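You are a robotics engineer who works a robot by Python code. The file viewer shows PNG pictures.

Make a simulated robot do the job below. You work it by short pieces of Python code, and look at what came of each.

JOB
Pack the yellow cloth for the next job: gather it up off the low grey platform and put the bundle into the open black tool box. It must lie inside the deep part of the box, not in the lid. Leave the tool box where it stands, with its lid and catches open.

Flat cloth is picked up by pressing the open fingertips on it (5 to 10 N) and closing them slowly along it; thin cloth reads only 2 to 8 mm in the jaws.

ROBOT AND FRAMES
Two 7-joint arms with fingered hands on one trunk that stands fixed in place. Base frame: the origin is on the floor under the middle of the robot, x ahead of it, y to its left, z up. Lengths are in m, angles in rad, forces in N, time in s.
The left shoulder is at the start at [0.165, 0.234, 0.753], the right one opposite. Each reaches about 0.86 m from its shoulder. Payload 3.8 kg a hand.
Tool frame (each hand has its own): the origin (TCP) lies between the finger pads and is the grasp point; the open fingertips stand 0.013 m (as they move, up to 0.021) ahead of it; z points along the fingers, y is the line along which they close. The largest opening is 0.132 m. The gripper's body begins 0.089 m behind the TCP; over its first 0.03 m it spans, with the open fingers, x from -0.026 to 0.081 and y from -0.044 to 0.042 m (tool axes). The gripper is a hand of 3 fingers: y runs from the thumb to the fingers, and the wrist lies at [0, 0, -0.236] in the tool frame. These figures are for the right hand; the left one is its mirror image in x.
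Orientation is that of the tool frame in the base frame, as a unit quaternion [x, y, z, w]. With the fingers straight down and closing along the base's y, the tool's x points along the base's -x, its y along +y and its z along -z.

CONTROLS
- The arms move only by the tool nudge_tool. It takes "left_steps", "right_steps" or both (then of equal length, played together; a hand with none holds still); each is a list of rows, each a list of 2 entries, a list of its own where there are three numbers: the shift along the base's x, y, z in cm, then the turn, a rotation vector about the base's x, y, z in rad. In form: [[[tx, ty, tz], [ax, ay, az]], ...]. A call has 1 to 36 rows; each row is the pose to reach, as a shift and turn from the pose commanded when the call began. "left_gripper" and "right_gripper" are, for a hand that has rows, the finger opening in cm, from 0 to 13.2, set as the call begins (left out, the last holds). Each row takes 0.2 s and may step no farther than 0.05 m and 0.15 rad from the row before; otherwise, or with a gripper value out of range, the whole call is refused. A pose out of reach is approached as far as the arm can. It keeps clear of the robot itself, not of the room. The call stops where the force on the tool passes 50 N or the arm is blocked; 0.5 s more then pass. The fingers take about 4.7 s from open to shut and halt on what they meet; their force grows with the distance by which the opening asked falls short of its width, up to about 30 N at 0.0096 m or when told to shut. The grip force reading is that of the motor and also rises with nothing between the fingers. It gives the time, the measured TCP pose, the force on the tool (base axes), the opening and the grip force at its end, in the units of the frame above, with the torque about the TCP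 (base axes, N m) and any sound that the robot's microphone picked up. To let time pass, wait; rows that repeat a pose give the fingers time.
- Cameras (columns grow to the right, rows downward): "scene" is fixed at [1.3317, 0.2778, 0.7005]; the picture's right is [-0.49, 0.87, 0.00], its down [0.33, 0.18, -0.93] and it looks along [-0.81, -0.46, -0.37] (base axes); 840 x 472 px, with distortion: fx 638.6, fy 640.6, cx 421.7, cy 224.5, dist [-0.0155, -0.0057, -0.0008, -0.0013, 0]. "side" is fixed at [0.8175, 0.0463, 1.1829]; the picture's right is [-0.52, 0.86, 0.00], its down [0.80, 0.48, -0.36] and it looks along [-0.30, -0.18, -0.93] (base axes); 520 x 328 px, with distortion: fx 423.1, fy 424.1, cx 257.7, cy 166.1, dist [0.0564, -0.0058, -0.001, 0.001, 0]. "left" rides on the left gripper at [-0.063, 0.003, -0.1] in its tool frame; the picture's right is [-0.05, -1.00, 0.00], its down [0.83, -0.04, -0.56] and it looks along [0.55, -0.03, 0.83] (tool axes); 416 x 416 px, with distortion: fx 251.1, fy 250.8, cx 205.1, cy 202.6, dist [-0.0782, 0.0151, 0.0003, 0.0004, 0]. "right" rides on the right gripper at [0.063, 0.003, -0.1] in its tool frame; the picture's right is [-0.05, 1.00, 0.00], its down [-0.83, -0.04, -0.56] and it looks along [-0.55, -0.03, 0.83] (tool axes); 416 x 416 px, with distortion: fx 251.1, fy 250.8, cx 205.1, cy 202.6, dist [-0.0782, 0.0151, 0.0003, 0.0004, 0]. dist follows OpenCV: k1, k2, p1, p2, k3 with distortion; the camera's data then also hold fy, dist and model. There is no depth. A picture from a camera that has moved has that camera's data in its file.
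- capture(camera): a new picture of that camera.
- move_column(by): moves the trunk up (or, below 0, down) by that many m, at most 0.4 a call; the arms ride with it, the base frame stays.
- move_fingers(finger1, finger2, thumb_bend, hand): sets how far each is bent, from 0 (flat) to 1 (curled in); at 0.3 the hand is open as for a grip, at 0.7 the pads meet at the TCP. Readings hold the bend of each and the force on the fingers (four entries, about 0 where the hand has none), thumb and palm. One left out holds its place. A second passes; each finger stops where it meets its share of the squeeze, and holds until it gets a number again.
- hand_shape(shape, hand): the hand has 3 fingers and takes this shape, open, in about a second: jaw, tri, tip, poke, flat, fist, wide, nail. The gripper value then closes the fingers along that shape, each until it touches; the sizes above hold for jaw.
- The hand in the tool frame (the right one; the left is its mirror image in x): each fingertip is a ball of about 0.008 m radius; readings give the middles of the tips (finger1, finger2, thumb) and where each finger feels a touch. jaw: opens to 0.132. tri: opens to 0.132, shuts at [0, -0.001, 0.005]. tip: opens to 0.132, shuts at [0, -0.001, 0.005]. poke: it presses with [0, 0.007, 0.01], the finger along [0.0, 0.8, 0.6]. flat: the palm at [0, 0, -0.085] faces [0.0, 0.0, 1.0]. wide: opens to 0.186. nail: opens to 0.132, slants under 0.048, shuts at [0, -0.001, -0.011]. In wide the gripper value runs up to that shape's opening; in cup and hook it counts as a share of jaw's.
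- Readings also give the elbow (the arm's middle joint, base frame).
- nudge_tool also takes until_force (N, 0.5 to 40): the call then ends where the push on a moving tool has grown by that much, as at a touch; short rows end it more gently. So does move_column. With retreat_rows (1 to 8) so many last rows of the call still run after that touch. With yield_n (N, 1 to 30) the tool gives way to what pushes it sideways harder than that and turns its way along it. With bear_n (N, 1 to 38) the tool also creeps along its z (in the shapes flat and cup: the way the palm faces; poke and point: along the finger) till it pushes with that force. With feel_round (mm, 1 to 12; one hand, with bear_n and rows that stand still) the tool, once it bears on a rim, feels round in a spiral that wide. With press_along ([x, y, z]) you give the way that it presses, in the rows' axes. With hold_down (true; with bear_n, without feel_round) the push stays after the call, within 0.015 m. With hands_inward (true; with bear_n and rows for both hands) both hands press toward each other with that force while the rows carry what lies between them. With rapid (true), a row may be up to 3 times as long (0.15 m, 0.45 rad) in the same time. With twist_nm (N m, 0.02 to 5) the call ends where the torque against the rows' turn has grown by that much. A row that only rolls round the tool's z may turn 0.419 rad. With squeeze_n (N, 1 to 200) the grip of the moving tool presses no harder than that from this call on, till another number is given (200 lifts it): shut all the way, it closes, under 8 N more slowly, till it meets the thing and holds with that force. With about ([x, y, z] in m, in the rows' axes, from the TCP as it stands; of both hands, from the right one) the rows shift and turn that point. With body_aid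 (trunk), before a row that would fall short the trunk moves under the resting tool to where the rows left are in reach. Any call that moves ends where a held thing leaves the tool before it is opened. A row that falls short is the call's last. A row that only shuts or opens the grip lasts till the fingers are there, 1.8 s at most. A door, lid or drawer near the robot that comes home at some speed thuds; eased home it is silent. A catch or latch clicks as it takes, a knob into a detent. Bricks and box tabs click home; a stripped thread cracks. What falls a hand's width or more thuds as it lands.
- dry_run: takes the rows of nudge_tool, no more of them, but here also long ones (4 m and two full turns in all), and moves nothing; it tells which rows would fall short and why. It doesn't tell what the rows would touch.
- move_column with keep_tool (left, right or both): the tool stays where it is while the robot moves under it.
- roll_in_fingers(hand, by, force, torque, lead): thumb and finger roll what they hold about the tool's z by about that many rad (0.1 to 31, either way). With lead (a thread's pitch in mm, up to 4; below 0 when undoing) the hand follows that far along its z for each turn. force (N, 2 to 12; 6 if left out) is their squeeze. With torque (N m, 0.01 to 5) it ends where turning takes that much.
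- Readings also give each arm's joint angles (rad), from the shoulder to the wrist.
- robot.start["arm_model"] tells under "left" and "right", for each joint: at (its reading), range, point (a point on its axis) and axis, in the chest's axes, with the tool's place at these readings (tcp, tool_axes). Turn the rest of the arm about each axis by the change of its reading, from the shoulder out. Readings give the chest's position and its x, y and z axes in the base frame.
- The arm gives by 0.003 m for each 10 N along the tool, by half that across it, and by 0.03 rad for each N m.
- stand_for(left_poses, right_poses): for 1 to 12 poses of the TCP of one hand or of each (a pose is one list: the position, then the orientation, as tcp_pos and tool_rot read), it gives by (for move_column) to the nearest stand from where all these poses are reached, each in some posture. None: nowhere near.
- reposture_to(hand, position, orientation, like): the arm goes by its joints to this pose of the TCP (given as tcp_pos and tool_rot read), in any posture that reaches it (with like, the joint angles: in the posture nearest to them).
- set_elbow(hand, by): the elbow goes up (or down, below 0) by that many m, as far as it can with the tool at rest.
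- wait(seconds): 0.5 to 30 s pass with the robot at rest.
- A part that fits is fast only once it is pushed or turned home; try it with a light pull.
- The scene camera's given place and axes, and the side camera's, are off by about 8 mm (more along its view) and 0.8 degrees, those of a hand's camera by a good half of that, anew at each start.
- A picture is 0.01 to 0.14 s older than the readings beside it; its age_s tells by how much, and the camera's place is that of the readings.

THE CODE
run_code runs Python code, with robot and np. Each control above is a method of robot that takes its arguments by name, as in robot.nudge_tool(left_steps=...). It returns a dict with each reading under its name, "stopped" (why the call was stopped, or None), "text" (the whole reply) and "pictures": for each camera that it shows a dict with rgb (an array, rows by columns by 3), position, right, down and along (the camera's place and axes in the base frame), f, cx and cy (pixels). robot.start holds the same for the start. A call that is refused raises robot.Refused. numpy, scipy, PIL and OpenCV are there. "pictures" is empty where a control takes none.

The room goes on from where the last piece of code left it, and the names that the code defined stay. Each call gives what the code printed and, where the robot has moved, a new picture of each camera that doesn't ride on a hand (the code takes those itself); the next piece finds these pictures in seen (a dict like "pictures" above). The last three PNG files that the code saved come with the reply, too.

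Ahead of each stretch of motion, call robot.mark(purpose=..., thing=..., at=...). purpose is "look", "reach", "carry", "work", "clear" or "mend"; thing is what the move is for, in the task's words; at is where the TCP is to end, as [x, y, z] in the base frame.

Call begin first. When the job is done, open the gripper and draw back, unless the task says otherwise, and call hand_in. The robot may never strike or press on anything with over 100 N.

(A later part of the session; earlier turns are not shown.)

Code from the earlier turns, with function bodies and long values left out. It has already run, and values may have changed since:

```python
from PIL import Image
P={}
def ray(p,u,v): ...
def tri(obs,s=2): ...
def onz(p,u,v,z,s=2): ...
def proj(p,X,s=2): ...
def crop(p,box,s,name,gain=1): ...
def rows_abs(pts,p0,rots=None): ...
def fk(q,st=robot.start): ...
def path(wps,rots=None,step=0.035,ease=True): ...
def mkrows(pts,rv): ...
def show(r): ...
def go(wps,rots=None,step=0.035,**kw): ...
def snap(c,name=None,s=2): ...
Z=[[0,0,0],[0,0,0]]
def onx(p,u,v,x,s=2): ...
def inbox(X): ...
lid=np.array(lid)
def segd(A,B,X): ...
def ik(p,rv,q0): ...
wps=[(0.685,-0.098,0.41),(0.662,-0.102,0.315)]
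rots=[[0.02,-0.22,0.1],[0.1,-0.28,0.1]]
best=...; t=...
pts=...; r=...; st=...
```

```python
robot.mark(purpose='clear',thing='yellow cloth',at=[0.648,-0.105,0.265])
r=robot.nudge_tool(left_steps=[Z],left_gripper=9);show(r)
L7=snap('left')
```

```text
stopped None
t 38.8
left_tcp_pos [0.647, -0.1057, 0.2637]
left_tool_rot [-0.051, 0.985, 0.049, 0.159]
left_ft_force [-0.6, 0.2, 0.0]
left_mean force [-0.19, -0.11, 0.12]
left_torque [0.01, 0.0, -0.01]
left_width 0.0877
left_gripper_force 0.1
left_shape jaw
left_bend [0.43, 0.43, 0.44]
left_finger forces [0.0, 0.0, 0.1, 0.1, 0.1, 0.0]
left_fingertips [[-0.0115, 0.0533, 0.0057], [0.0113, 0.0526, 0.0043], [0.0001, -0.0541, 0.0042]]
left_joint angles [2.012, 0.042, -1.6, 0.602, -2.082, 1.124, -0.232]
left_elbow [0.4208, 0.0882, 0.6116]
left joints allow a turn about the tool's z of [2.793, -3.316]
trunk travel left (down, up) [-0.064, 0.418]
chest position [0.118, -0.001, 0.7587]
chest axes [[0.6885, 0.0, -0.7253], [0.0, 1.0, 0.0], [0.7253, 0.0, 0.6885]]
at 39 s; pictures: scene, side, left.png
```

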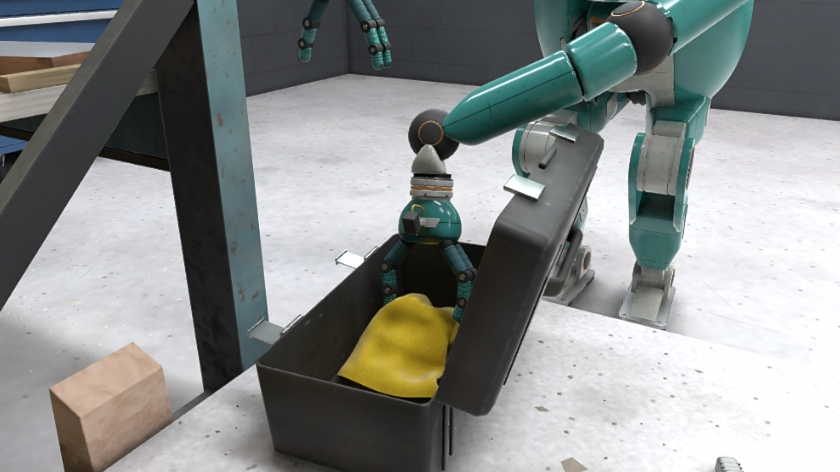

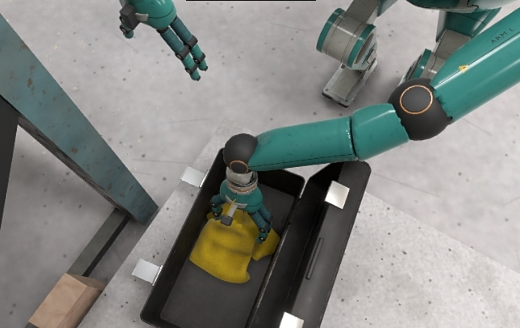

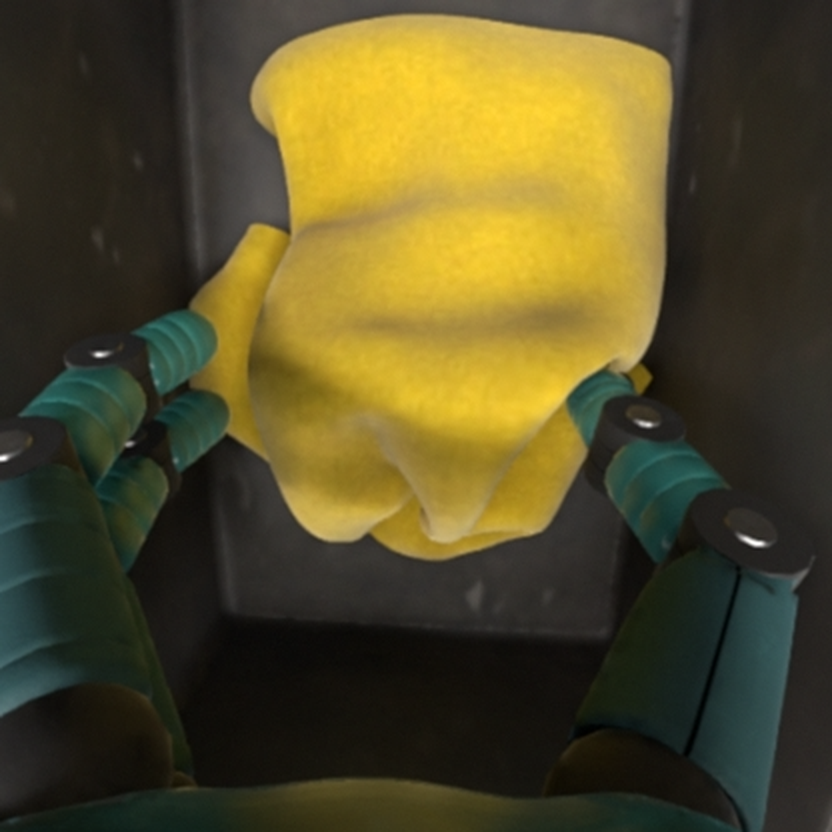

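```python
wps=[(0.628,-0.108,0.32),(0.615,-0.104,0.44),(0.59,-0.085,0.60)];rots=[[0.1,-0.32,0.1],[0.05,-0.32,0.1],[0,-0.35,0.1]]
t=robot.dry_run(left_steps=mkrows(*path(wps,rots,0.028)))['text'];print(t)
if t.startswith('every'):
    robot.mark(purpose='clear',thing='yellow cloth',at=list(wps[-1]))
    r=go(wps,rots,step=0.028,left_gripper=11)
    R8=snap('right');L8=snap('left');S8=snap('scene');D8=robot.capture(camera='side')['pictures']['side']
```

```text
every row is in reach
left fingertips at the last pose, as now bent (base frame): [[0.597, -0.032, 0.597], [0.574, -0.034, 0.59], [0.596, -0.14, 0.596]]
stopped None
t 42.2
left_tcp_pos [0.5894, -0.0872, 0.5989]
left_tool_rot [-0.047, 0.984, 0.0, 0.171]
left_ft_force [1.1, -0.1, -0.1]
left_torque [0.0, 0.0, 0.02]
left_width 0.1092
left_gripper_force 0.0
left_shape jaw
left_bend [0.37, 0.37, 0.37]
left_finger forces [0.0, 0.0, 0.1, 0.0, 0.1, 0.0]
left_fingertips [[-0.0121, 0.0639, 0.006], [0.0115, 0.0631, 0.0048], [-0.0002, -0.0638, 0.004]]
left_joint angles [2.471, 0.552, -1.321, 1.599, -1.799, 1.653, 0.094]
left_elbow [0.486, 0.207, 0.7968]
left joints allow a turn about the tool's z of [3.142, -2.967]
trunk travel left (down, up) [-0.064, 0.418]
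chest position [0.1206, 0.0, 0.761]
chest axes [[0.6891, 0.0, -0.7247], [0.0, 1.0, 0.0], [0.7247, 0.0, 0.6891]]
at 42 s; pictures: scene, side, right.png, left.png, scene.png
```

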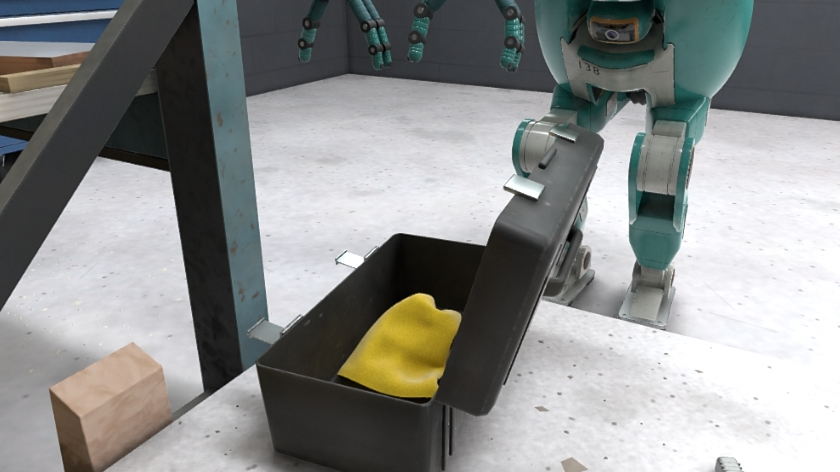

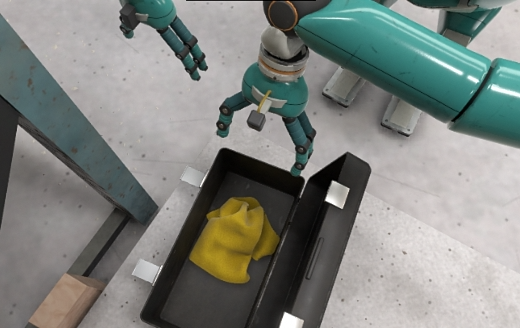

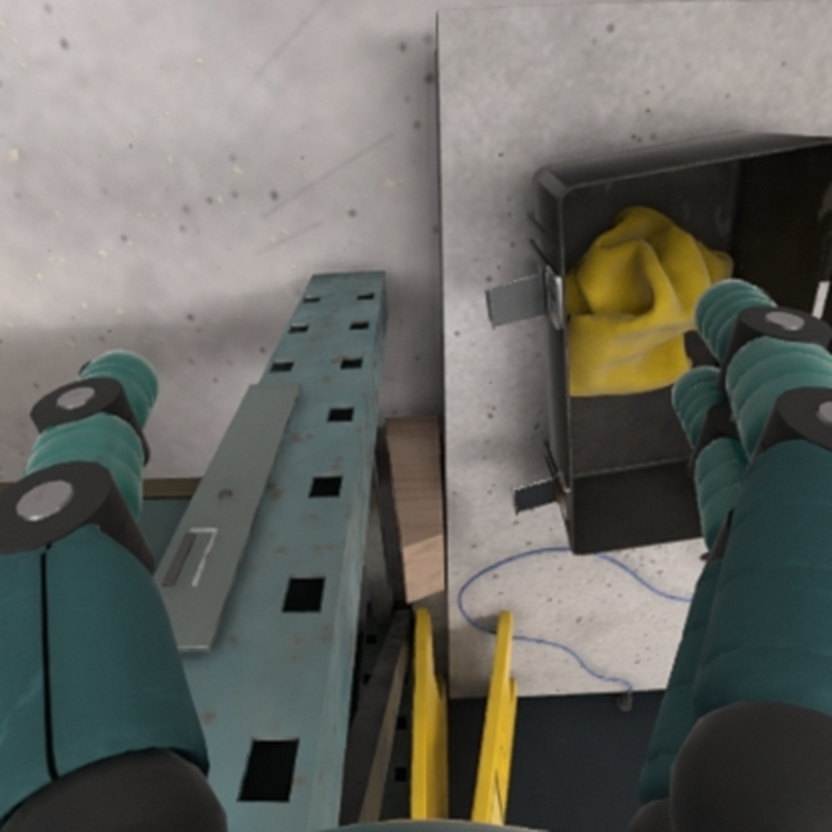

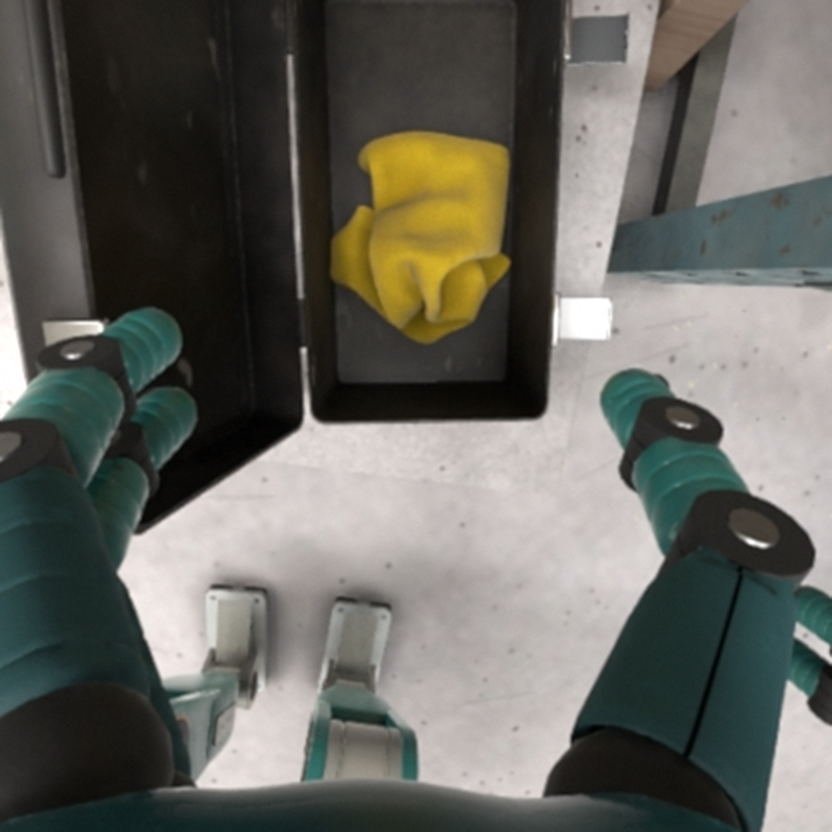

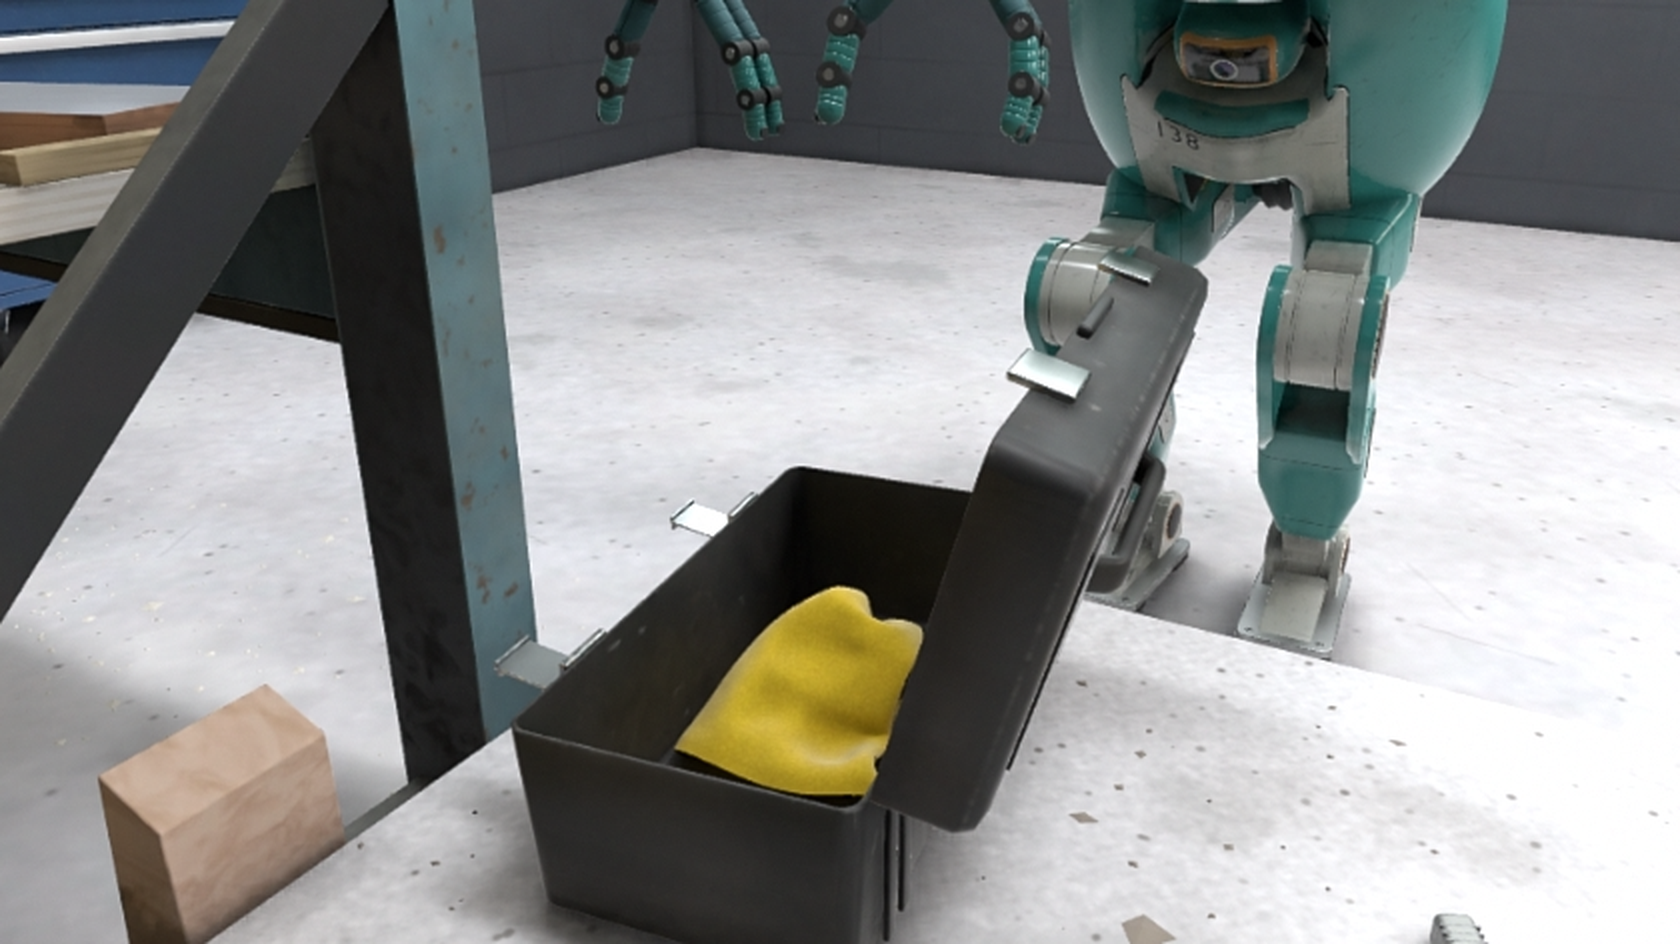

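```python
print('peak',tri([(S8,850,590),(L8,434,305),(D8,487,410),(R8,655,275)]))
print('mid',tri([(S8,825,610),(L8,435,265),(D8,470,435)]))
print('-y shoulder',tri([(S8,775,622),(L8,495,250),(D8,428,440)]))
a0=P['scene']['rgb'].astype(float);a1=S8['rgb'].astype(float)
Image.fromarray(np.clip(np.abs(a0-a1)*3,0,255).astype(np.uint8)).save('diff.png')
```

```text
peak (array([ 0.6037, -0.1211,  0.2498]), [0.0068, 0.0065, 0.0082, 0.0028])
mid (array([ 0.641 , -0.1188,  0.2541]), [0.0074, 0.0097, 0.0055])
-y shoulder (array([ 0.6626, -0.1603,  0.2433]), [0.0046, 0.0097, 0.0116])
at 42 s; pictures: diff.png
```

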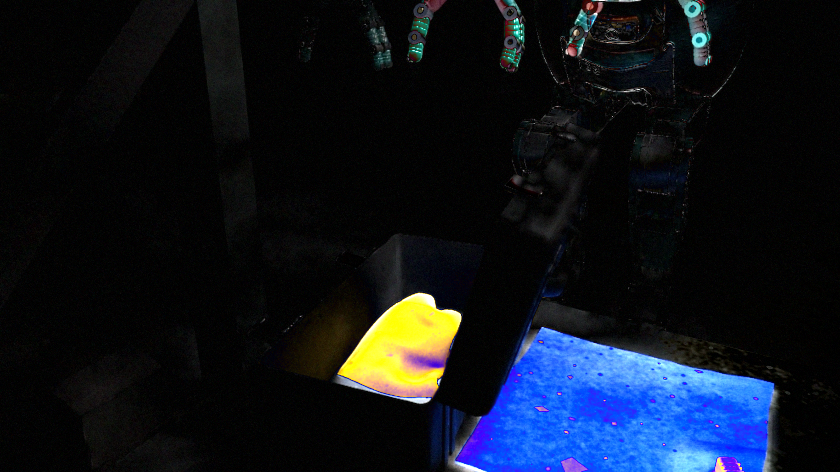

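Request:
hand_in()

```text
Handed in.
```

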